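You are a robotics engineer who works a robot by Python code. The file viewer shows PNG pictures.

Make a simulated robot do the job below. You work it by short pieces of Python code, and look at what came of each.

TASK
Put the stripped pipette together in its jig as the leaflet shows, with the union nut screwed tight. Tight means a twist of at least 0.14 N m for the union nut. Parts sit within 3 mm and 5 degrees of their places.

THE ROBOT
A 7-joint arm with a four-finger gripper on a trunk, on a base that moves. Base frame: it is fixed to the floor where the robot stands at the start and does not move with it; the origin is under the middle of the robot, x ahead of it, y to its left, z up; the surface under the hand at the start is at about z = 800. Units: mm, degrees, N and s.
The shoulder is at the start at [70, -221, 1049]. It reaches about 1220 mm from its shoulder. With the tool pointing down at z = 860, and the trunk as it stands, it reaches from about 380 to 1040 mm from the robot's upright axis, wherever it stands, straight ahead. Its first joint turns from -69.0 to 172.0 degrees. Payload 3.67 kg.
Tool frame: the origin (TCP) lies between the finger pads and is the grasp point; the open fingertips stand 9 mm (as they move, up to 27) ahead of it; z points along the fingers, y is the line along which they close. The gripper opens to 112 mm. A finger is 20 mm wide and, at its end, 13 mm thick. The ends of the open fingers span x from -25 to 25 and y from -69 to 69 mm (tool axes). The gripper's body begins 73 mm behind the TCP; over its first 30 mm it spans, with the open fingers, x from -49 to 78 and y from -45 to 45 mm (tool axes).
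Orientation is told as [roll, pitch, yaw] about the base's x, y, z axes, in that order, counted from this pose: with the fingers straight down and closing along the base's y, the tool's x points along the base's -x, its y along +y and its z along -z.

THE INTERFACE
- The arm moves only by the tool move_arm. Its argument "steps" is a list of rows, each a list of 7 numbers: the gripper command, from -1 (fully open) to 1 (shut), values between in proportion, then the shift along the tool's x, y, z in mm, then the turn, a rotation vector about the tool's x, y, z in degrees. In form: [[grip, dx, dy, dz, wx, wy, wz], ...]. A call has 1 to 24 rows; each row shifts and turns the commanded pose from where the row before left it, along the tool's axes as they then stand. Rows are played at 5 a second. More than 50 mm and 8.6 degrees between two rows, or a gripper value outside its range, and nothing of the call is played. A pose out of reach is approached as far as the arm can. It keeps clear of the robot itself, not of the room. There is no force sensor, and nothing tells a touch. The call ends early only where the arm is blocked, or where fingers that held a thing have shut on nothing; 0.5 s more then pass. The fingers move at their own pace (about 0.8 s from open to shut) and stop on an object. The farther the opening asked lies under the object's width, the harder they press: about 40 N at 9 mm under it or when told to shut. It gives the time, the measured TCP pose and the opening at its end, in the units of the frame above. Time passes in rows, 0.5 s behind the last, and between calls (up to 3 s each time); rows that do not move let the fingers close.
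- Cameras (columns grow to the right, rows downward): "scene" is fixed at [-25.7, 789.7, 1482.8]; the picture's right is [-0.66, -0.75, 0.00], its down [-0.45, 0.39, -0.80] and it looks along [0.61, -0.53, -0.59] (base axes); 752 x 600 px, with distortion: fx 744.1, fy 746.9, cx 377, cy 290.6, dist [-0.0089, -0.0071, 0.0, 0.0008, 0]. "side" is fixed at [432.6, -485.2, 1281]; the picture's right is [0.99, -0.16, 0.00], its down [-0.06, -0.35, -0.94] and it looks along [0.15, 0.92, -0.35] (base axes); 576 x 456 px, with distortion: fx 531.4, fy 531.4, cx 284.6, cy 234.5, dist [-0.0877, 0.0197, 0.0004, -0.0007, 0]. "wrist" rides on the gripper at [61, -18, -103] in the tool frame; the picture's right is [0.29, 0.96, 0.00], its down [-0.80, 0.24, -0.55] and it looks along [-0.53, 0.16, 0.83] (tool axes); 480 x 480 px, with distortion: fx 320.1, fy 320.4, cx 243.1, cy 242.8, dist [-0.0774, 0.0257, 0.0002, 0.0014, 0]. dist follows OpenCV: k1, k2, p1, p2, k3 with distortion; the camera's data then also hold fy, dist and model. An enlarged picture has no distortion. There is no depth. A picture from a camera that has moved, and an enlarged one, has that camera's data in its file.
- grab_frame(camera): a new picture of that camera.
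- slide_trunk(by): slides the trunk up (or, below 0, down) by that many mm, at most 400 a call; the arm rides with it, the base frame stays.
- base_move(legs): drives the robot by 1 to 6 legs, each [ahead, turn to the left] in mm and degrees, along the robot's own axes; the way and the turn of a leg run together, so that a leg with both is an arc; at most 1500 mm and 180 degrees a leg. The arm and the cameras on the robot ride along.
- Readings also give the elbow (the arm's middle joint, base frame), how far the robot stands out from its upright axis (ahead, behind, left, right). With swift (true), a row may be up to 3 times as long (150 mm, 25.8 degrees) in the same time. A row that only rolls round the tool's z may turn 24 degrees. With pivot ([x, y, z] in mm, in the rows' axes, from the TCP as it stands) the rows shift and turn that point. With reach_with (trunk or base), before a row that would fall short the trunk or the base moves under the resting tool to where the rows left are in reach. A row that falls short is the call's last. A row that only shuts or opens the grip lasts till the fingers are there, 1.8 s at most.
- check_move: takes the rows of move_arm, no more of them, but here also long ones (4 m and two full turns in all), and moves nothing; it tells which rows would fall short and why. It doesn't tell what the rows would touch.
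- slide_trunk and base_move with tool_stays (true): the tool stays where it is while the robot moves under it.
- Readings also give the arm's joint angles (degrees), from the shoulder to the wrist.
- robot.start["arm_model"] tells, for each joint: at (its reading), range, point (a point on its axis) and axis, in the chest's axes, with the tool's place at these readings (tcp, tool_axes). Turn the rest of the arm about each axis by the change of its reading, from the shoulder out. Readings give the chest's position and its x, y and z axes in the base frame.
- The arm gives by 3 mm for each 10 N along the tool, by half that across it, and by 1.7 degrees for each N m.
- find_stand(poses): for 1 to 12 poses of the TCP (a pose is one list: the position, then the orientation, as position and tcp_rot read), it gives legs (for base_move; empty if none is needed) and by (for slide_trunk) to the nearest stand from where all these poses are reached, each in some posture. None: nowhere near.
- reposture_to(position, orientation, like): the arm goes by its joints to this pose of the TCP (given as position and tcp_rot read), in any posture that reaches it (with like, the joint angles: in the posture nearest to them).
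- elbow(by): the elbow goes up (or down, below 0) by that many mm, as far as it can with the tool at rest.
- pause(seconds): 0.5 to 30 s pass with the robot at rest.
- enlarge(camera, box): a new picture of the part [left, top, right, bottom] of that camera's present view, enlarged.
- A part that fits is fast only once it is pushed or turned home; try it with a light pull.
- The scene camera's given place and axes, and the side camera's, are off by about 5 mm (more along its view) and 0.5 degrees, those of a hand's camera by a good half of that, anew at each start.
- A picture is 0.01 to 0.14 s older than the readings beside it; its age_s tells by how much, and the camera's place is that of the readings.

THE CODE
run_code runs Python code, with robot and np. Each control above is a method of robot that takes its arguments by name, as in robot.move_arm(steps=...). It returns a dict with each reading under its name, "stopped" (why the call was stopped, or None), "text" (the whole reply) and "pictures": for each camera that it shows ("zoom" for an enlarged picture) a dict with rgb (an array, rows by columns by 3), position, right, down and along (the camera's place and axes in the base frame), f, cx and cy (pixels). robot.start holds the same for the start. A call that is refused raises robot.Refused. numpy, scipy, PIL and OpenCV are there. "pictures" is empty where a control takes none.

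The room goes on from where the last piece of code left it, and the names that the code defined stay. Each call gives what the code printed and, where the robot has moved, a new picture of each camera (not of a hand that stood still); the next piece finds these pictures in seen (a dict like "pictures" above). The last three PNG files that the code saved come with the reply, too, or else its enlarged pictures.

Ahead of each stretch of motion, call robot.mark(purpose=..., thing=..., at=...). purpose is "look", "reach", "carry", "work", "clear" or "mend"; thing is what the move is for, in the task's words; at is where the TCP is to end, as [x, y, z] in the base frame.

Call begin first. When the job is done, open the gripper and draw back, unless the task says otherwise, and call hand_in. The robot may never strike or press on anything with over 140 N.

Request:
begin()

```text
The code runs in /workdir/runs/start0.
t: 0.0
position: [332.5, 287.0, 1170.4]
tcp_rot: [-0.1, 0.1, -0.1]
finger_gap: 112.1
joint angles: [125.1, -2.3, 104.7, 104.8, 127.1, 91.9, -67.5]
elbow: [489.7, -166.1, 1350.5]
trunk travel left (down, up): [-497.0, 343.0]
robot x, y, heading: [-1.3, -2.6, 0.2]
stands out: [585.0, 280.0, 367.0, 300.0]
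chest position: [1.3, 0.5, 1049.3]
chest axes: [[1.0, 0.0, -0.0001], [0.0, 1.0, 0.0001], [0.0001, -0.0001, 1.0]]
at 0 s; pictures: scene, wrist, side
```

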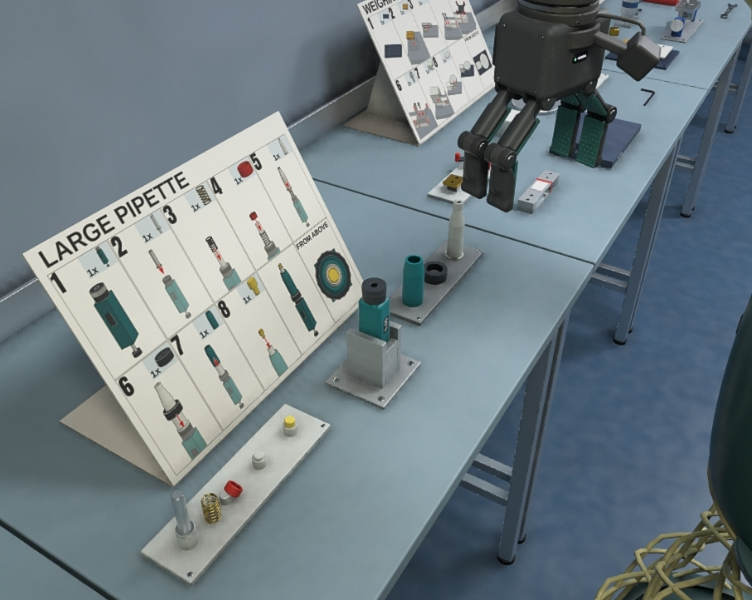

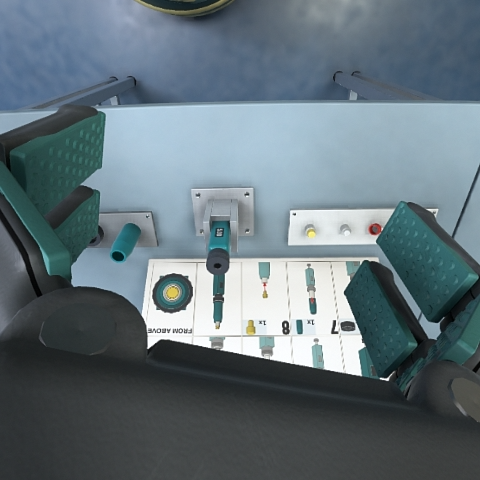

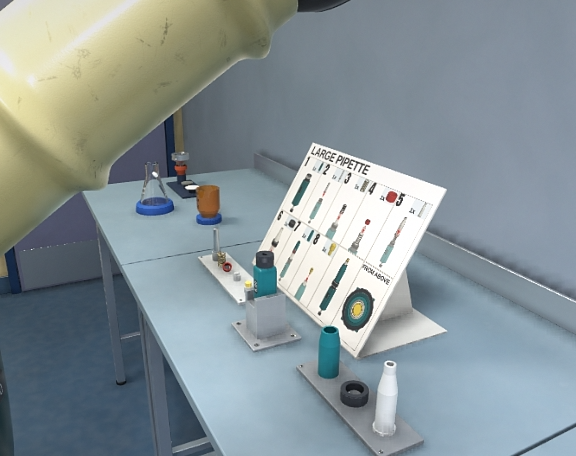

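```python
from PIL import Image
import cv2
def save(p,name):
    Image.fromarray(np.asarray(p['rgb']).astype(np.uint8)).save(name)
r=robot.enlarge(camera='scene',box=[20,100,380,490]); print(r['text']); print(r['pictures']['zoom'].keys(), r['pictures']['zoom']['rgb'].shape)
save(r['pictures']['zoom'],'a.png')
r=robot.enlarge(camera='scene',box=[40,200,200,370]); save(r['pictures']['zoom'],'b.png')
r=robot.enlarge(camera='scene',box=[170,120,340,300]); save(r['pictures']['zoom'],'c.png')
print(robot.start.keys())
print(robot.start['arm_model'])
```

```text
1.54 times; it has an f, cx and cy of its own
dict_keys(['position', 'right', 'down', 'along', 'f', 'cx', 'cy', 'age_s', 'rgb']) (599, 752, 3)
dict_keys(['stopped', 'text', 't', 'position', 'tcp_rot', 'finger_gap', 'joint angles', 'elbow', 'trunk travel left (down, up)', 'robot x, y, heading', 'stands out', 'chest position', 'chest axes', 'pictures', 'arm_model'])
{'at': [125.11, -2.26, 104.74, 104.84, 127.08, 91.87, -67.53], 'range': [[-66.0, 170.0], [-23.0, 147.0], [-147.0, 147.0], [2.0, 144.0], [-164.0, 164.0], [-115.0, 115.0], [-172.0, 172.0]], 'point': [[69.8, -136.1, 0.1], [69.8, -221.4, 0.1], [197.3, -215.3, 89.8], [488.4, -165.6, 305.8], [457.1, -13.2, 332.9], [332.7, 288.4, 343.6], [332.8, 288.4, 288.6]], 'axis': [[0.0, -1.0, 0.0001], [0.5752, -0.0001, -0.818], [0.8173, 0.0394, 0.5748], [-0.5481, -0.2542, 0.7968], [-0.381, 0.924, 0.0328], [-0.9245, -0.3812, -0.0009], [0.0007, 0.0005, -1.0]], 'slides': [False, False, False, False, False, False, False], 'tcp': [332.9, 288.5, 122.1], 'tool_axes': [[-1.0, 0.0012, -0.0007], [0.0012, 1.0, 0.0005], [0.0007, 0.0005, -1.0]]}
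at 0 s; pictures: a.png, b.png, c.png
```

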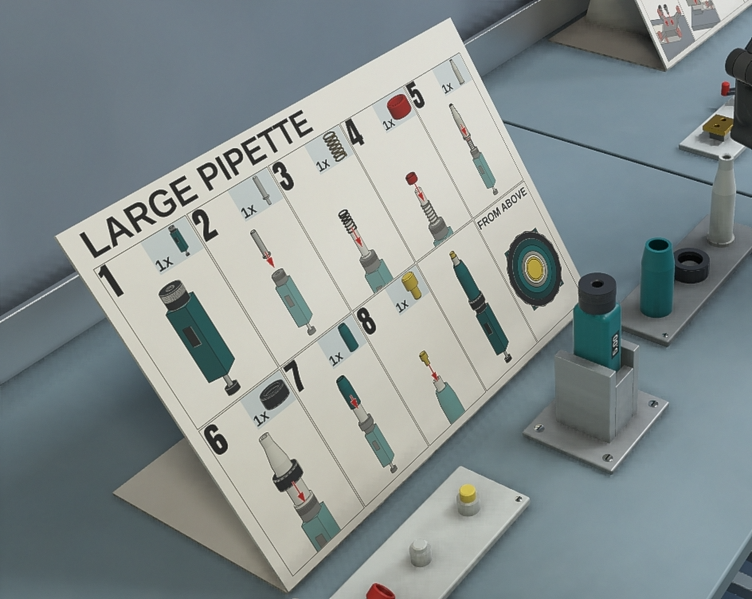

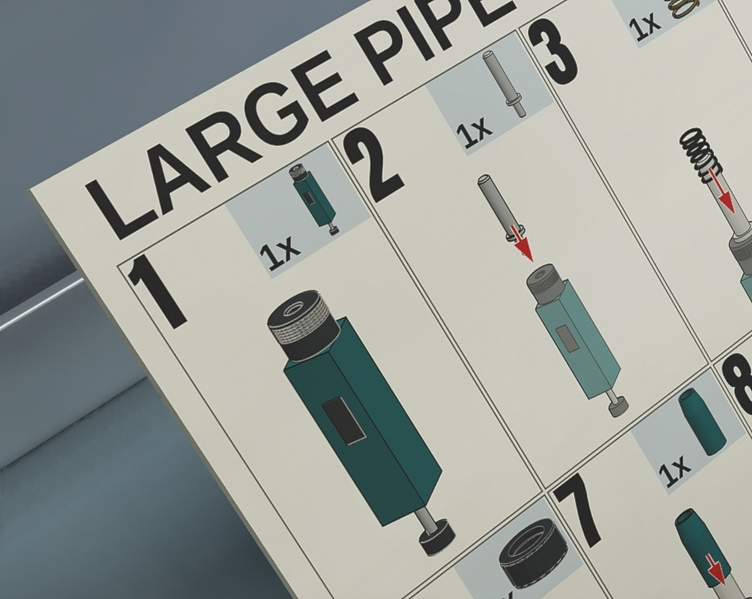

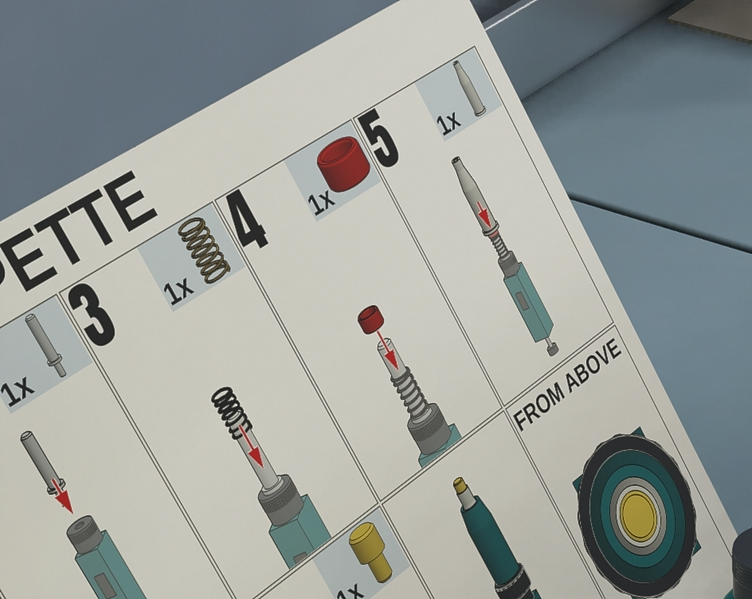

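```python
Z={}
def zoom(cam,box,name):
    r=robot.enlarge(camera=cam,box=box); p=r['pictures']['zoom']; Z[name]=p; save(p,name+'.png'); print(name,r['text'],p['f'],p['cx'],p['cy']); return p
zoom('scene',[110,340,250,480],'a')
zoom('scene',[190,270,310,390],'b')
zoom('scene',[260,230,370,350],'c')
```

```text
a 4.28 times; it has an f, cx and cy of its own 3186.3 1221.3 -211.0
b 5.01 times; it has an f, cx and cy of its own 3725.7 1012.4 102.6
c 5.01 times; it has an f, cx and cy of its own 3725.7 686.4 302.5
at 0 s; pictures: a.png, b.png, c.png
```

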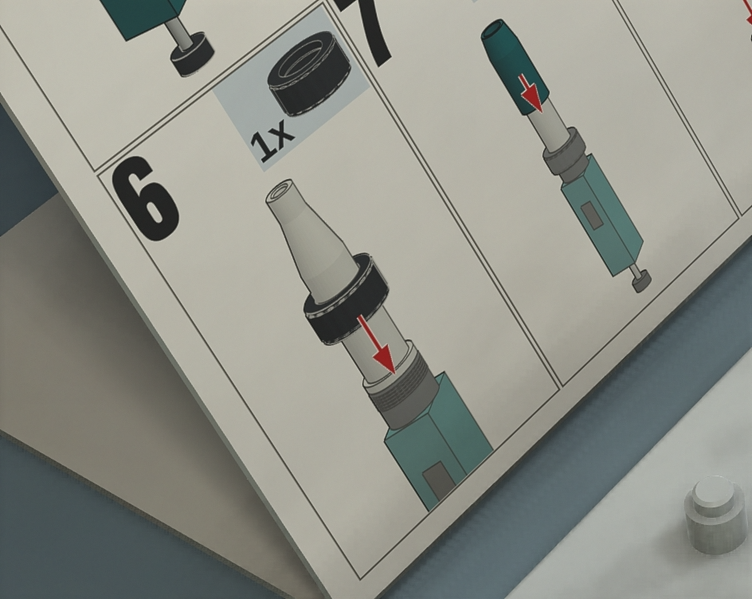

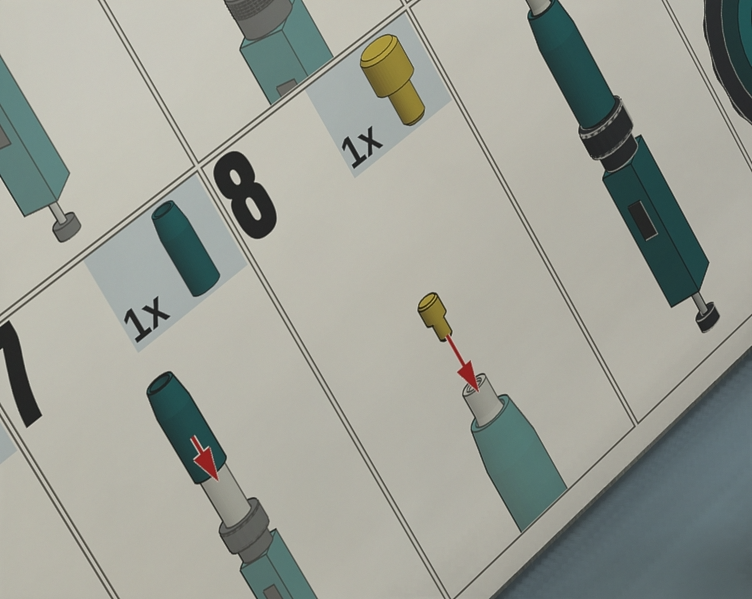

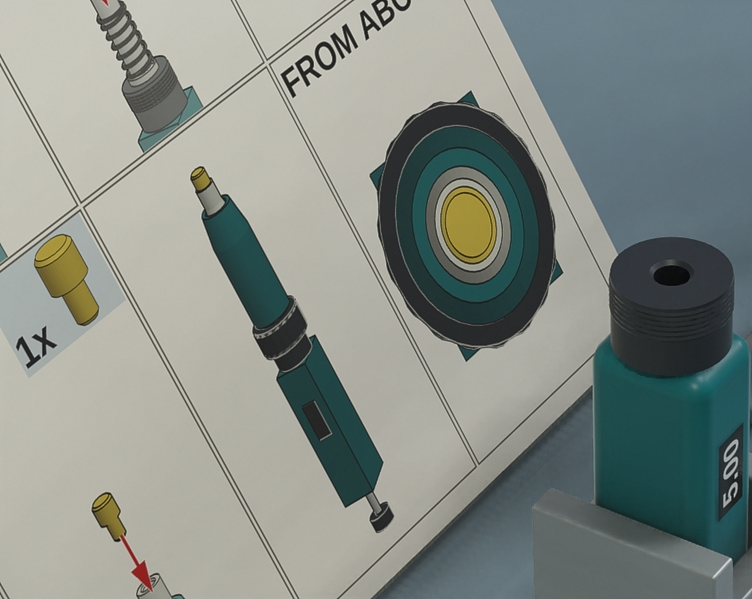

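```python
zoom('scene',[150,465,270,565],'s1')
zoom('scene',[220,395,340,495],'s2')
zoom('scene',[310,265,435,415],'s3')
```

```text
s1 5.98 times; it has an f, cx and cy of its own 4448.1 1377.0 -1039.9
s2 6.00 times; it has an f, cx and cy of its own 4462.8 958.8 -624.1
s3 4.01 times; it has an f, cx and cy of its own 2982.7 394.2 102.1
at 0 s; pictures: s1.png, s2.png, s3.png
```

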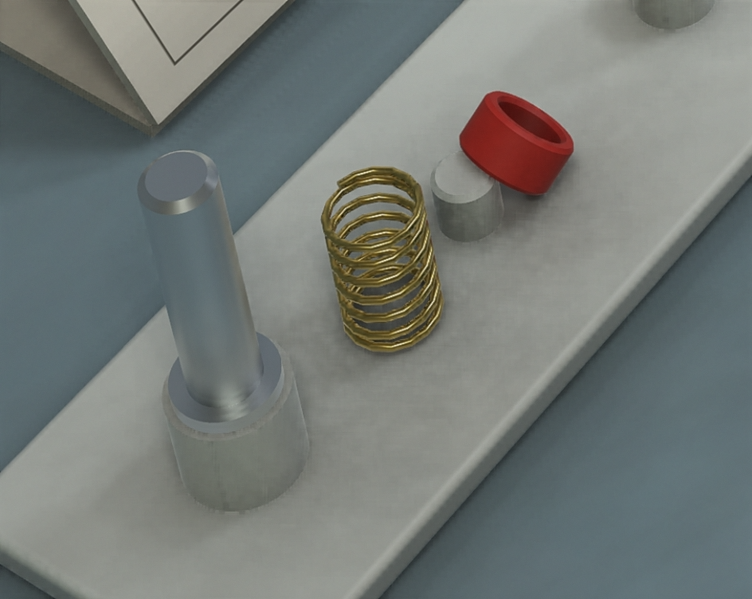

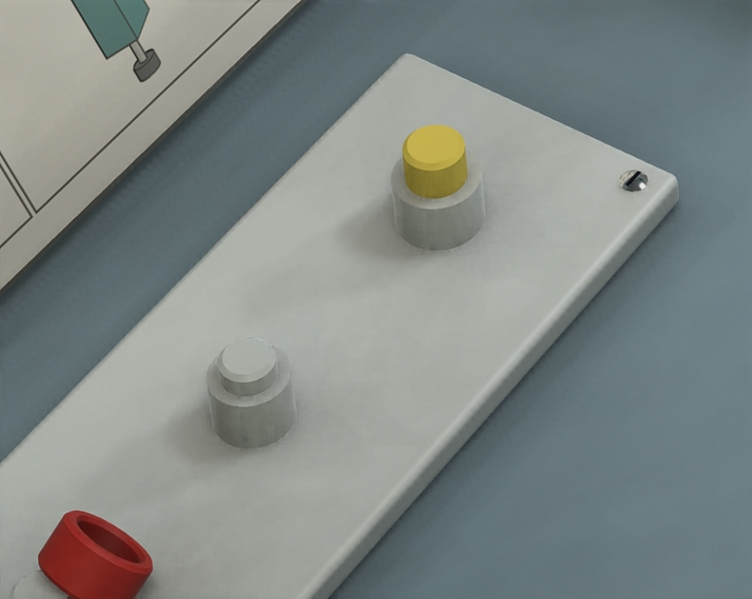

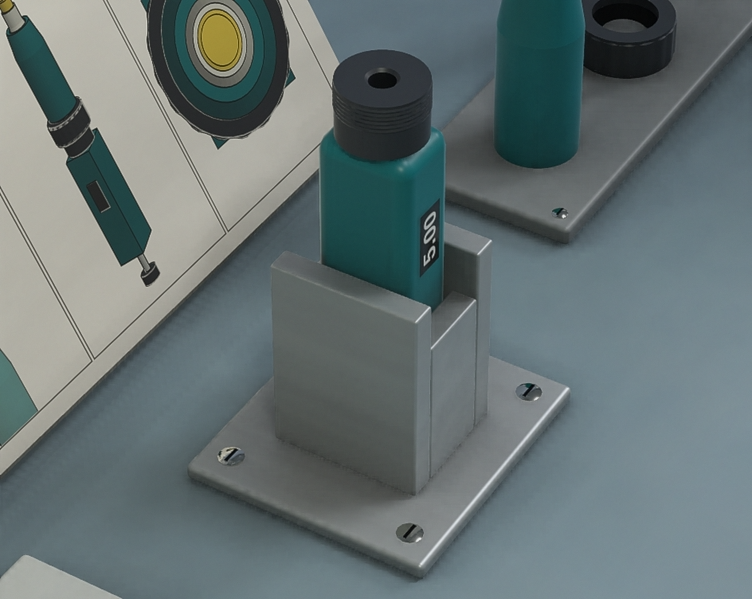

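```python
zoom('scene',[375,190,500,325],'s4')
zoom('side',[290,315,430,456],'d1')
zoom('side',[190,220,290,310],'d2')
```

```text
s4 4.45 times; it has an f, cx and cy of its own 3314.1 106.5 446.2
d1 3.12 times; it has an f, cx and cy of its own 1658.5 47.4 -251.9
d2 5.03 times; it has an f, cx and cy of its own 2670.8 513.1 73.2
at 0 s; pictures: s4.png, d1.png, d2.png
```

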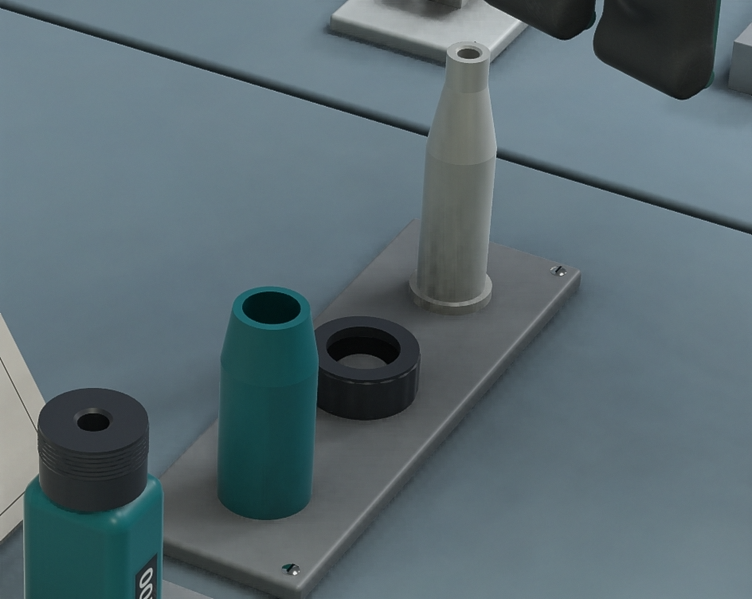

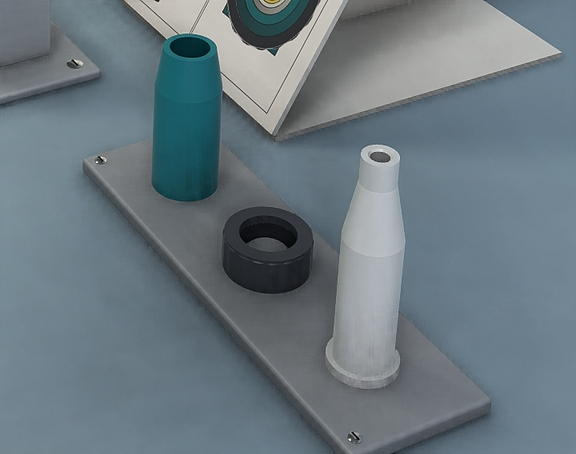

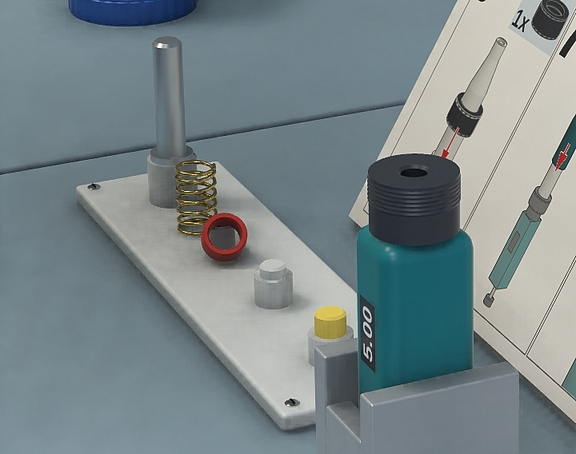

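```python
zoom('side',[205,245,250,285],'d3')
zoom('wrist',[335,190,415,270],'w1')
zoom('scene',[205,465,265,515],'s5')
for k,p in robot.start['pictures'].items():
    print(k,{a:b for a,b in p.items() if a!='rgb'})
print({a:b for a,b in Z['w1'].items() if a!='rgb'})
```

```text
d3 11.34 times; it has an f, cx and cy of its own 6023.8 936.5 -119.1
w1 5.78 times; it has an f, cx and cy of its own 1850.2 -534.3 315.7
s5 11.99 times; it has an f, cx and cy of its own 8918.4 2081.0 -2084.8
scene {'position': array([ -25.7,  789.7, 1482.8]), 'right': array([-0.6591, -0.7521,  0.    ]), 'down': array([-0.4464,  0.3912, -0.8048]), 'along': array([ 0.6053, -0.5304, -0.5935]), 'f': 744.1, 'cx': 377.0, 'cy': 290.6, 'fy': 746.9, 'dist': array([-0.0089, -0.0071,  0.    ,  0.0008,  0.    ]), 'model': 'radial', 'age_s': 0.016}
wrist {'position': array([ 272.5,  268.8, 1274. ]), 'right': array([-2.875e-01,  9.577e-01, -4.000e-04]), 'down': array([0.7974, 0.2395, 0.554 ]), 'along': array([ 0.5307,  0.159 , -0.8326]), 'f': 320.1, 'cx': 243.1, 'cy': 242.8, 'fy': 320.4, 'dist': array([-0.0774,  0.0257,  0.0002,  0.0014,  0.    ]), 'model': 'radial', 'age_s': 0.047}
side {'position': array([ 432.6, -485.2, 1281. ]), 'right': array([ 0.9876, -0.1571,  0.    ]), 'down': array([-0.0555, -0.3486, -0.9356]), 'along': array([ 0.147,  0.924, -0.353]), 'f': 531.4, 'cx': 284.6, 'cy': 234.5, 'fy': 531.4, 'dist': array([-0.0877,  0.0197,  0.0004, -0.0007,  0.    ]), 'model': 'radial', 'age_s': 0.034}
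{'position': array([ 272.5,  268.8, 1274. ]), 'right': array([-2.875e-01,  9.577e-01, -4.000e-04]), 'down': array([0.7974, 0.2395, 0.554 ]), 'along': array([ 0.5307,  0.159 , -0.8326]), 'f': 1850.2, 'cx': -534.3, 'cy': 315.7, 'age_s': 0.047}
at 0 s; pictures: d3.png, w1.png, s5.png
```

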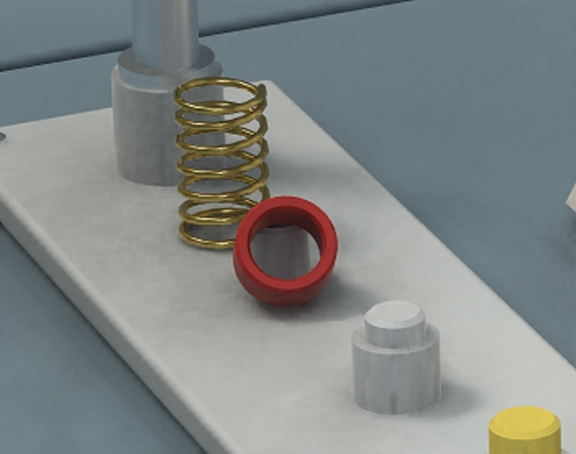

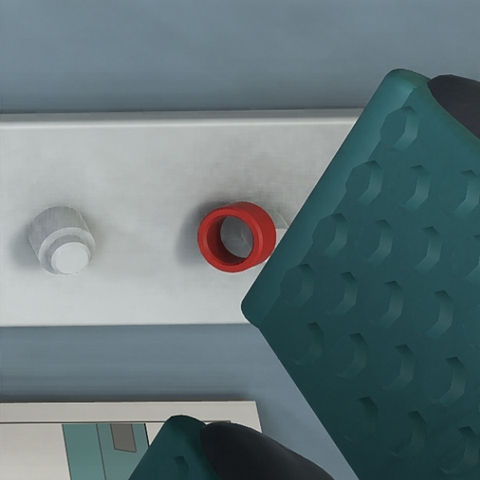

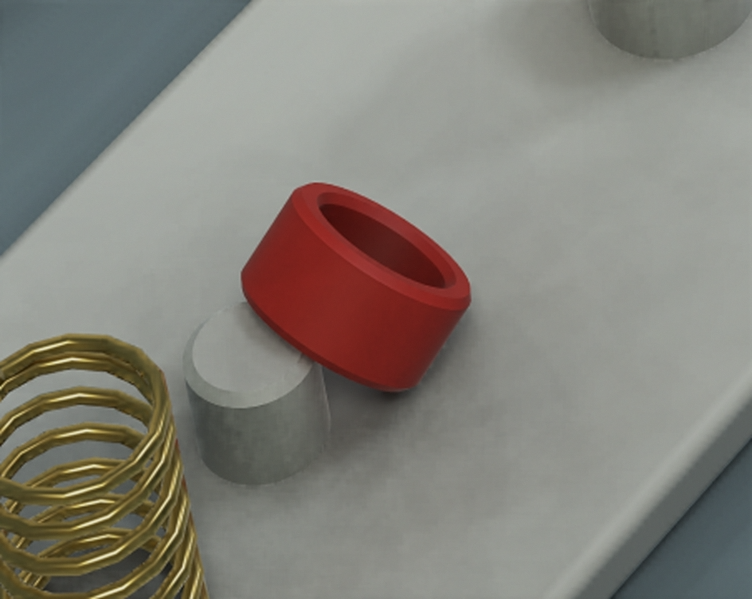

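```python
zoom('scene',[440,50,640,225],'g1')
zoom('wrist',[0,90,200,290],'g2')
zoom('wrist',[300,190,480,400],'g3')
```

```text
g1 3.43 times; it has an f, cx and cy of its own 2550.5 -183.5 823.0
g2 2.25 times; it has an f, cx and cy of its own 720.1 577.3 365.6
g3 2.19 times; it has an f, cx and cy of its own 701.0 -90.2 119.8
at 0 s; pictures: g1.png, g2.png, g3.png
```

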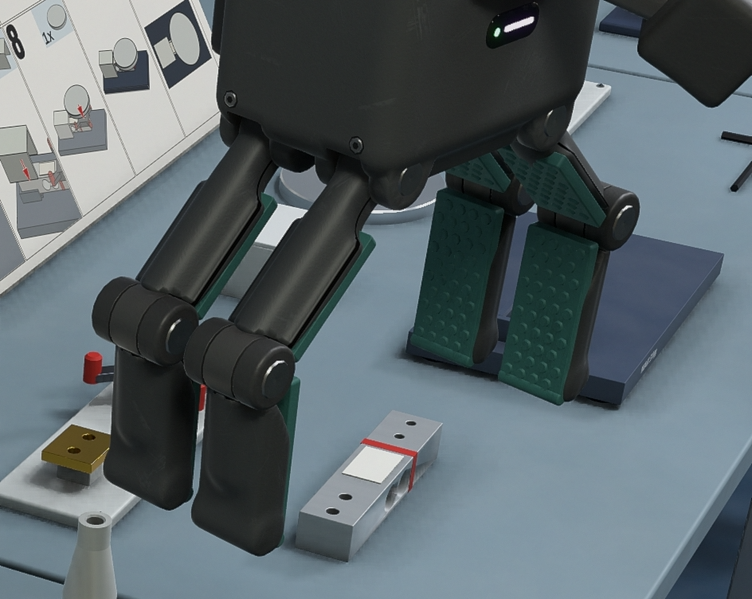

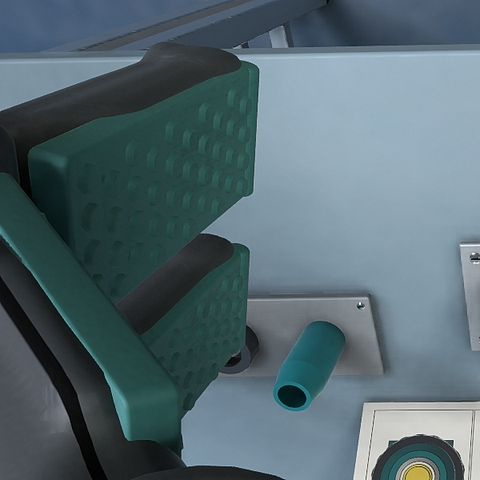

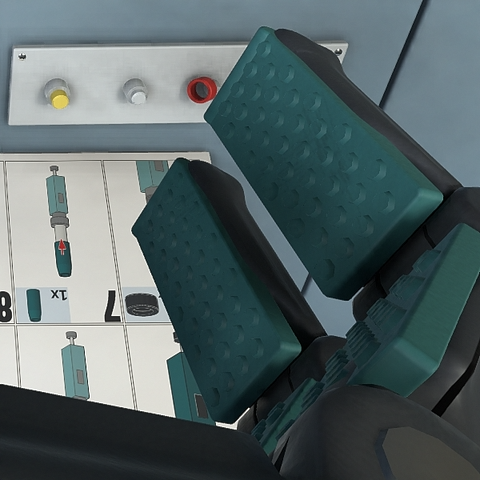

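```python
from scipy.spatial.transform import Rotation as Rot
from scipy.optimize import least_squares
np.set_printoptions(precision=2,suppress=True,linewidth=150)
def camR(p):
    R=np.stack([p['right'],p['down'],p['along']],1).astype(float)
    U,S,Vt=np.linalg.svd(R); return U@Vt
def ray(p,uv):
    if 'dist' in p:
        K=np.array([[p['f'],0,p['cx']],[0,p['fy'],p['cy']],[0,0,1]])
        x,y=cv2.undistortPoints(np.array([[uv]],float),K,np.array(p['dist'],float))[0,0]
    else:
        x=(uv[0]-p['cx'])/p['f']; y=(uv[1]-p['cy'])/p['f']
    d=camR(p)@np.array([x,y,1]); return np.array(p['position'],float),d/np.linalg.norm(d)
def tri(obs):
    A=np.zeros((3,3));b=np.zeros(3);rs=[]
    for n,uv in obs:
        o,d=ray(Z[n] if isinstance(n,str) else n,uv); M=np.eye(3)-np.outer(d,d);A+=M;b+=M@o;rs.append((o,M))
    X=np.linalg.solve(A,b); return X,np.array([np.linalg.norm(M@(X-o)) for o,M in rs])
F={'body':[('c',(672,273)),('d2',(414,172))],
'sleeve':[('s4',(271,306)),('d1',(190,47)),('g2',(291,396))],
'shaft':[('s4',(468,52)),('d1',(380,156))],
'nut':[('s4',(363,346)),('d1',(268,233))],
'piston':[('s1',(177,177)),('d2',(167,42))],
'yellow':[('s2',(435,145)),('d2',(330,313)),('g3',(59,100))],
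'grey':[('s2',(247,357)),('d2',(273,265)),('w1',(70,258))],
'scr1':[('s2',(633,181)),('d2',(292,402)),('g3',(22,55))],
'scr3':[('s4',(291,569)),('d1',(100,160)),('g2',(360,305))],
'scr4':[('s4',(558,271)),('d1',(354,437))],
'spring':[('s1',(373,205)),('d2',(196,168))],
'seal':[('s5',(386,241)),('d3',(286,243)),('w1',(227,240))],
}
for k,o in F.items(): print(k,*tri(o))
zoom('wrist',[180,180,275,280],'w2')
zoom('side',[220,245,315,355],'d4')
zoom('wrist',[280,190,360,270],'w3')
```

```text
body [527.97 307.15 947.76] [2.43 2.43]
sleeve [603.79 165.37 882.27] [3.69 1.72 2.13]
shaft [646.62  31.9  909.09] [2.39 2.39]
nut [625.43  98.43 826.48] [2.59 2.59]
piston [458.19 626.79 882.07] [3.24 3.24]
yellow [510.66 455.83 827.81] [4.2  1.93 2.81]
grey [492.82 513.6  824.  ] [3.95 2.57 2.43]
scr1 [492.27 421.29 808.21] [4.09 1.74 3.  ]
scr3 [566.48 188.55 808.71] [3.6  1.48 2.34]
scr4 [629.5   -7.24 810.12] [2.2 2.2]
spring [467.26 591.21 836.16] [3.16 3.16]
seal [475.57 555.52 820.79] [3.8  2.74 2.18]
w2 4.78 times; it has an f, cx and cy of its own 1529.0 315.1 301.7
d4 4.11 times; it has an f, cx and cy of its own 2182.7 358.5 -43.2
w3 5.92 times; it has an f, cx and cy of its own 1893.8 -218.8 316.6
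at 0 s; pictures: w2.png, d4.png, w3.png
```

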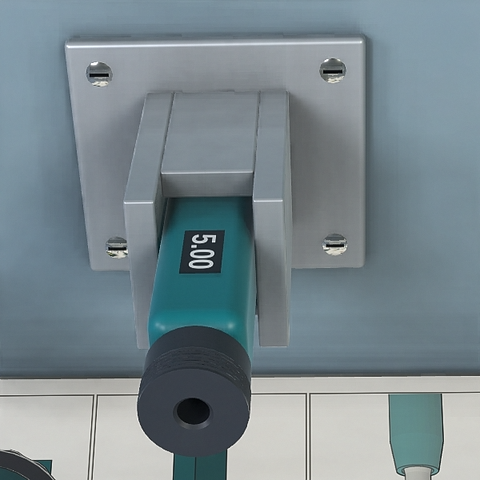

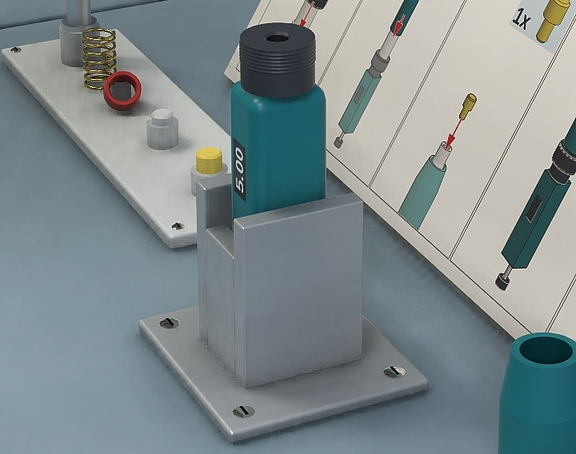

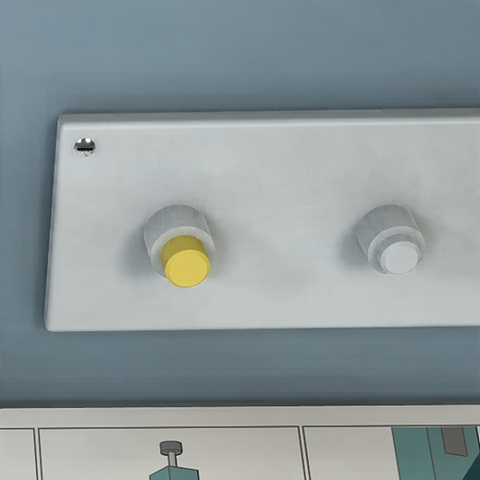

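```python
zoom('wrist',[50,95,130,175],'f1')
zoom('wrist',[365,190,445,270],'f2')
zoom('scene',[535,85,635,175],'f3')
```

```text
f1 5.54 times; it has an f, cx and cy of its own 1772.4 1115.6 856.4
f2 5.69 times; it has an f, cx and cy of its own 1819.8 -699.6 315.1
f3 6.66 times; it has an f, cx and cy of its own 4957.4 -1010.8 1366.7
at 0 s; pictures: f1.png, f2.png, f3.png
```

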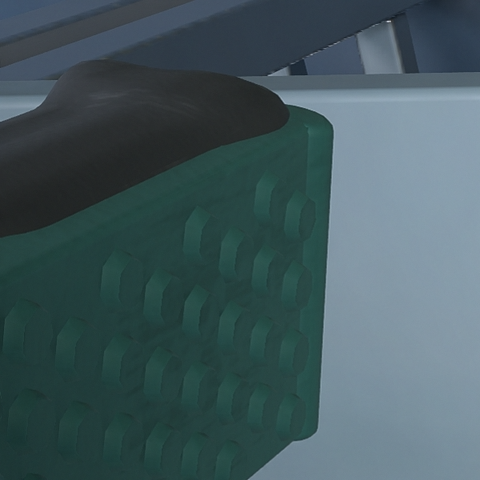

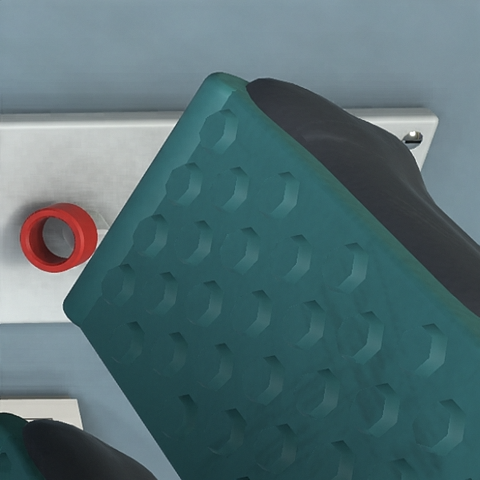

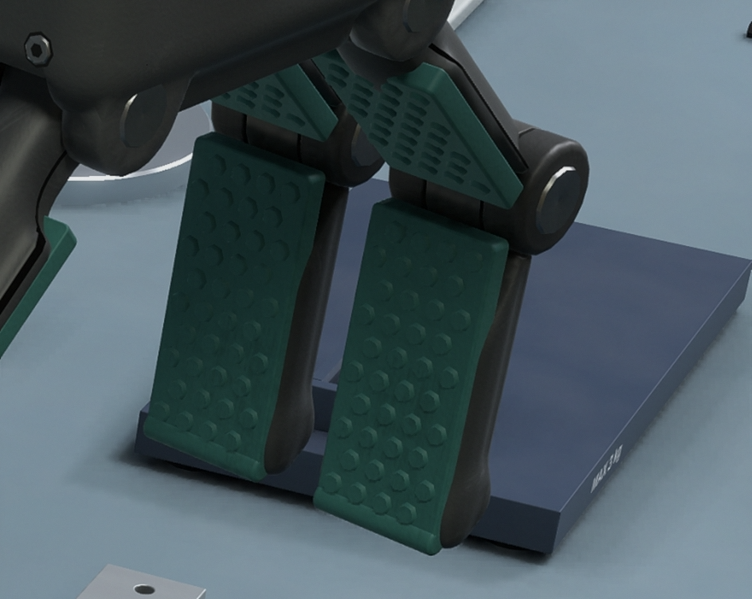

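```python
R0=np.diag([-1.,1,-1])
def Rof(rot): return Rot.from_euler('xyz',rot,degrees=True).as_matrix()@R0
def rotof(R): return Rot.from_matrix(R@R0.T).as_euler('xyz',degrees=True)
ST={'p':np.array(robot.start['position'],float),'R':Rof(robot.start['tcp_rot']),'gap':robot.start['finger_gap']}
CAMOF={'a':'scene','b':'scene','c':'scene','g1':'scene','g2':'wrist','g3':'wrist','f1':'wrist','f2':'wrist','f3':'scene'}
for n,p in Z.items():
    p['cam']=CAMOF.get(n) or {'s':'scene','d':'side','w':'wrist'}[n[0]]; p['tp']=ST['p'].copy(); p['tR']=ST['R'].copy()
def zoom(cam,box,name,sv=True):
    r=robot.enlarge(camera=cam,box=[int(round(b)) for b in box]); p=r['pictures']['zoom']; Z[name]=p
    p['cam']=cam;p['tp']=ST['p'].copy(); p['tR']=ST['R'].copy()
    if sv: save(p,name+'.png')
    return p
CAL={'scene':np.zeros(6),'side':np.zeros(6),'wrist':np.zeros(6)}
def campose(p,cal=None):
    c=(cal or CAL)[p['cam']]
    if '_R' not in p: p['_R']=camR(p)
    R=p['_R']
    return np.array(p['position'],float)+R@c[:3], R@Rot.from_rotvec(np.radians(c[3:])).as_matrix()
def proj(p,X,cal=None):
    if isinstance(p,str): p=Z[p]
    o,R=campose(p,cal); Y=(np.asarray(X,float)-o)@R
    x=Y[...,0]/Y[...,2]; y=Y[...,1]/Y[...,2]
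    if 'dist' in p:
        k1,k2,p1,p2,k3=p['dist']; r2=x*x+y*y; s=1+k1*r2+k2*r2*r2
        x,y=x*s+2*p1*x*y+p2*(r2+2*x*x), y*s+p1*(r2+2*y*y)+2*p2*x*y
    return np.stack([p['cx']+p['f']*x,p['cy']+p.get('fy',p['f'])*y],-1)
def ray(p,uv):
    if isinstance(p,str): p=Z[p]
    if 'dist' in p:
        K=np.array([[p['f'],0,p['cx']],[0,p['fy'],p['cy']],[0,0,1]])
        x,y=cv2.undistortPoints(np.array([[uv]],float),K,np.array(p['dist'],float))[0,0]
    else:
        x=(uv[0]-p['cx'])/p['f']; y=(uv[1]-p['cy'])/p['f']
    o,R=campose(p); d=R@np.array([x,y,1]); return o,d/np.linalg.norm(d)
def onz(p,uv,z):
    o,d=ray(p,uv); return o+d*(z-o[2])/d[2]
TF=[('f1',(332,117),(25,-1)),('f1',(317,436),(5,-1)),('f2',(213,70),(25,1)),('f2',(62,310),(5,1)),
('g2',(249,246),(-5,-1)),('g2',(245,345),(-25,-1)),('g3',(178,158),(-5,1)),('g3',(131,233),(-25,1)),
('f3',(432,555),(25,-1)),('f3',(314,505),(5,-1)),('f3',(256,479),(-5,-1)),('f3',(143,433),(-25,-1))]
for n,uv,(x,s) in TF:
    print(n,uv,proj(n,ST['p']+ST['R']@np.array([x,56*s,9])))
w=Z['f1']; print(ST['R'].T@(w['position']-ST['p'])); print(np.round(ST['R'].T@camR(w),4).tolist())
F['body'].append(('w2',(193,411))); F['body'].append(('d4',(277,38)))
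F['yellow'][2]=('w3',(187,267)); F['scr1'][2]=('w3',(85,147))
F['scr2']=[('d2',(94,186)),('f2',(412,139))]
F['j1']=[('s3',(409,532)),('d4',(169,323)),('w2',(332,70))]
F['j2']=[('s3',(528,391)),('d4',(244,411)),('w2',(98,74))]
F['j3']=[('s3',(231,455)),('w2',(335,244))]
F['j4']=[('d4',(394,371)),('w2',(117,247))]
for k,o in F.items(): print(k,*tri(o))
```

```text
f1 (332, 117) [344.64 129.48]
f1 (317, 436) [327.09 437.32]
f2 (213, 70) [194.86  71.09]
f2 (62, 310) [ 46.25 305.18]
g2 (249, 246) [253.84 249.7 ]
g2 (245, 345) [248.39 345.35]
g3 (178, 158) [171.74 155.93]
g3 (131, 233) [126.38 227.38]
f3 (432, 555) [433.66 584.34]
f3 (314, 505) [315.56 534.85]
f3 (256, 479) [258.04 510.74]
f3 (143, 433) [145.9  463.74]
[  60.15  -18.49 -103.46]
[[0.2892, -0.7959, -0.5318], [0.9573, 0.24, 0.1614], [-0.0008, -0.5558, 0.8313]]
body [526.75 308.63 946.63] [4.09 1.19 2.21 1.43]
sleeve [603.79 165.37 882.27] [3.69 1.72 2.13]
shaft [646.62  31.9  909.09] [2.39 2.39]
nut [625.43  98.43 826.48] [2.59 2.59]
piston [458.19 626.79 882.07] [3.24 3.24]
yellow [510.82 456.26 828.06] [3.94 2.36 2.48]
grey [492.82 513.6  824.  ] [3.95 2.57 2.43]
scr1 [492.68 421.53 808.43] [3.64 2.17 2.26]
scr3 [566.48 188.55 808.71] [3.6  1.48 2.34]
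scr4 [629.5   -7.24 810.12] [2.2 2.2]
spring [467.26 591.21 836.16] [3.16 3.16]
seal [475.57 555.52 820.79] [3.8  2.74 2.18]
scr2 [420.07 651.64 803.23] [0.03 0.03]
j1 [482.08 335.98 806.66] [3.67 2.   2.21]
j2 [505.98 261.61 806.85] [3.41 1.58 2.2 ]
j3 [544.95 357.86 811.07] [2.65 2.65]
j4 [569.68 283.29 804.33] [0.05 0.05]
at 0 s; pictures: none, as the robot has not moved
```

```python
PLANE=['scr1','scr2','scr3','scr4','j1','j2','j3','j4']
TOOLF={}   # points riding with the tool: name -> obs
EXTRA=[]
def BA(verbose=True,posesig=(0.3,0.08)):
    global CAL,P,TP
    names=list(F); X0=np.array([tri(F[k])[0] for k in names])
    tn=list(TOOLF); T0=np.array([TOOLF[k]['x0'] for k in tn],float).reshape(-1,3)
    cams=['scene','side','wrist']
    keys=[]
    def key(p): return tuple(np.round(p['tp'],1))
    for o in list(F.values())+[TOOLF[k]['obs'] for k in tn]:
        for n,uv in o:
            if key(Z[n]) not in keys: keys.append(key(Z[n]))
    x0=np.concatenate([np.concatenate([CAL[c] for c in cams]),[25,5,56,9],X0.ravel(),T0.ravel(),np.zeros(6*len(keys))])
    def unpack(x):
        cal={c:x[6*i:6*i+6] for i,c in enumerate(cams)}; g=x[18:22]; i=22
        X=x[i:i+3*len(names)].reshape(-1,3); i+=3*len(names)
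        T=x[i:i+3*len(tn)].reshape(-1,3); i+=3*len(tn)
        return cal,g,X,T,x[i:].reshape(-1,6)
    def res(x,rep=False):
        cal,g,X,T,E=unpack(x); r=[]
        ER=[Rot.from_rotvec(np.radians(e[3:])).as_matrix() for e in E]
        def err(n,uv,Xw,s,lab):
            p=Z[n]; o,R=campose(p,cal); d=(Xw-o)@R[:,2]
            e=(proj(p,Xw,cal)-uv)*d/p['f']
            if rep and np.linalg.norm(e)>0.45: print('  res',lab,n,e)
            r.extend(e/np.hypot(s,0.8*d/p['f']))
        for k,Xk in zip(names,X):
            for n,uv in F[k]:
                p=Z[n]; Xw=Xk
                if p['cam']=='wrist':
                    j=keys.index(key(p)); Xw=p['tp']+ER[j].T@(Xk-p['tp']-E[j,:3])
                err(n,uv,Xw,0.12 if k not in('spring','seal') else 0.6,k)
        for k,Tk in zip(tn,T):
            for n,uv in TOOLF[k]['obs']:
                p=Z[n]; j=keys.index(key(p))
                Xw=p['tp']+p['tR']@Tk if p['cam']=='wrist' else p['tp']+E[j,:3]+ER[j]@p['tR']@Tk
                err(n,uv,Xw,TOOLF[k].get('s',0.15),k)
            r.extend((Tk-TOOLF[k]['x0'])/np.array(TOOLF[k].get('sig',[50,50,50])))
        for n,uv,(xx,s) in TF:
            p=Z[n]; t=np.array([np.sign(xx)*(g[0] if abs(xx)>10 else g[1]),s*g[2],g[3]]); j=keys.index(key(p))
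            Xw=p['tp']+p['tR']@t if p['cam']=='wrist' else p['tp']+E[j,:3]+ER[j]@p['tR']@t
            err(n,uv,Xw,0.4,'finger')
        r.extend((g-[25,5,56,9])/0.7)
        for c in cams:
            s=0.6 if c=='wrist' else 1
            r.extend(cal[c]/(s*np.array([4,4,7,.4,.4,.4])))
        zs=np.array([X[names.index(k),2] for k in PLANE[:4]]); r.extend((zs-zs.mean())/0.15)
        zs=np.array([X[names.index(k),2] for k in PLANE[4:]]); r.extend((zs-zs.mean())/0.15)
        r.extend((E/np.array([posesig[0]]*3+[posesig[1]]*3)).ravel())
        return np.array(r)
    s=least_squares(res,x0,method='lm'); cal,g,X,T,E=unpack(s.x); CAL=cal; P=dict(zip(names,X)); TP=dict(zip(tn,T))
    cov=np.linalg.inv(s.jac.T@s.jac); sd=np.sqrt(np.diag(cov)); _,_,SX,STT,_=unpack(sd)
    if verbose:
        res(s.x,True); print('chi2',2*s.cost,len(s.fun)-len(s.x)); print(cal,g)
        for k,a,b in zip(names,X,SX): print(k,a,b)
        for k,a,b in zip(tn,T,STT): print('T',k,a,b)
        print(E)
BA()
```

```text
res finger g3 [-0.06 -0.47]
chi2 13.734138440897937 69
{'scene': array([-0.06,  3.63,  3.38, -0.09,  0.17, -0.36]), 'side': array([-2.8 ,  0.5 , -1.43,  0.17,  0.  , -0.13]), 'wrist': array([-0.23,  0.14,  1.46,  0.11, -0.01, -0.11])} [25.13  4.89 56.3   8.85]
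body [523.58 309.53 947.25] [1.55 0.87 1.88]
sleeve [600.81 166.64 882.15] [2.03 1.31 2.26]
shaft [643.45  34.02 907.71] [2.28 1.83 2.16]
nut [621.84 100.21 825.49] [2.24 1.61 2.6 ]
piston [453.07 626.91 883.05] [1.64 2.28 2.36]
yellow [507.32 455.95 828.53] [1.72 1.48 2.58]
grey [489.27 512.96 824.53] [1.69 1.75 2.63]
scr1 [489.34 421.33 808.88] [1.64 1.36 2.67]
scr3 [563.51 189.45 808.87] [1.95 1.3  2.67]
scr4 [626.25  -5.6  808.88] [2.34 2.1  2.68]
spring [462.17 591.38 837.09] [1.74 2.2  2.66]
seal [472.02 554.65 821.37] [1.71 2.01 2.71]
scr2 [417.39 645.02 808.88] [1.6  2.61 2.68]
j1 [479.03 336.16 807.11] [1.55 1.12 2.63]
j2 [503.01 262.11 807.12] [1.64 1.11 2.63]
j3 [543.42 356.97 807.13] [1.9  1.21 2.64]
j4 [567.2  282.92 807.11] [1.98 1.19 2.64]
[[ 0.02 -0.    0.02  0.    0.    0.01]]
at 0 s; pictures: none, as the robot has not moved
```

```python
def rect(p,c,w,z0,z1,s=6,grid=10):
    if isinstance(p,str): p=Z[p]
    o,R=campose(p); d=np.array([c[0]-o[0],c[1]-o[1],0]); d/=np.linalg.norm(d); rt=np.array([d[1],-d[0],0])
    us=np.arange(-w,w,1/s); zs=np.arange(z1,z0,-1/s); U,Zz=np.meshgrid(us,zs)
    X=np.array([c[0],c[1],0])+U[...,None]*rt+Zz[...,None]*np.array([0,0,1.])
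    uv=proj(p,X).astype(np.float32)
    im=cv2.remap(np.asarray(p['rgb']).astype(np.uint8),uv[...,0],uv[...,1],cv2.INTER_CUBIC).copy()
    if grid:
        ov=im.copy()
        for z in np.arange(np.ceil(z0/grid)*grid,z1,grid):
            y=int(round((z1-z)*s)); cv2.line(ov,(0,y),(im.shape[1],y),(255,255,0),1); 
        for u in np.arange(-np.floor(w/grid)*grid,w,grid):
            x=int(round((u+w)*s)); cv2.line(ov,(x,0),(x,im.shape[0]),(255,0,255) if u==0 else (255,255,0),1)
        im=cv2.addWeighted(ov,0.35,im,0.65,0)
        for z in np.arange(np.ceil(z0/grid)*grid,z1,grid):
            y=int(round((z1-z)*s)); cv2.putText(im,str(int(z)),(0,y-2),0,0.38,(255,255,0),1)
    return im
def hcat(ims,name):
    h=max(i.shape[0] for i in ims); Image.fromarray(np.hstack([np.pad(i,((0,h-i.shape[0]),(0,4),(0,0))) for i in ims])).save(name)
hcat([rect('s4',P['shaft'],25,795,925),rect('d1',P['shaft'],25,795,925),rect('d1',P['sleeve'],25,795,925),rect('d1',P['nut'],28,795,925)],'m1.png')
hcat([rect('s1',P['piston'],17,795,895,9,5),rect('d2',P['piston'],17,795,895,9,5),rect('d2',P['spring'],15,795,895,9,5),rect('s2',P['yellow'],15,795,895,9,5)],'m2.png')
hcat([rect('c',P['body'],28,905,975,9,5),rect('d2',P['body'],28,905,975,9,5)],'m3.png')
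```

```text
at 0 s; pictures: m1.png, m2.png, m3.png
```

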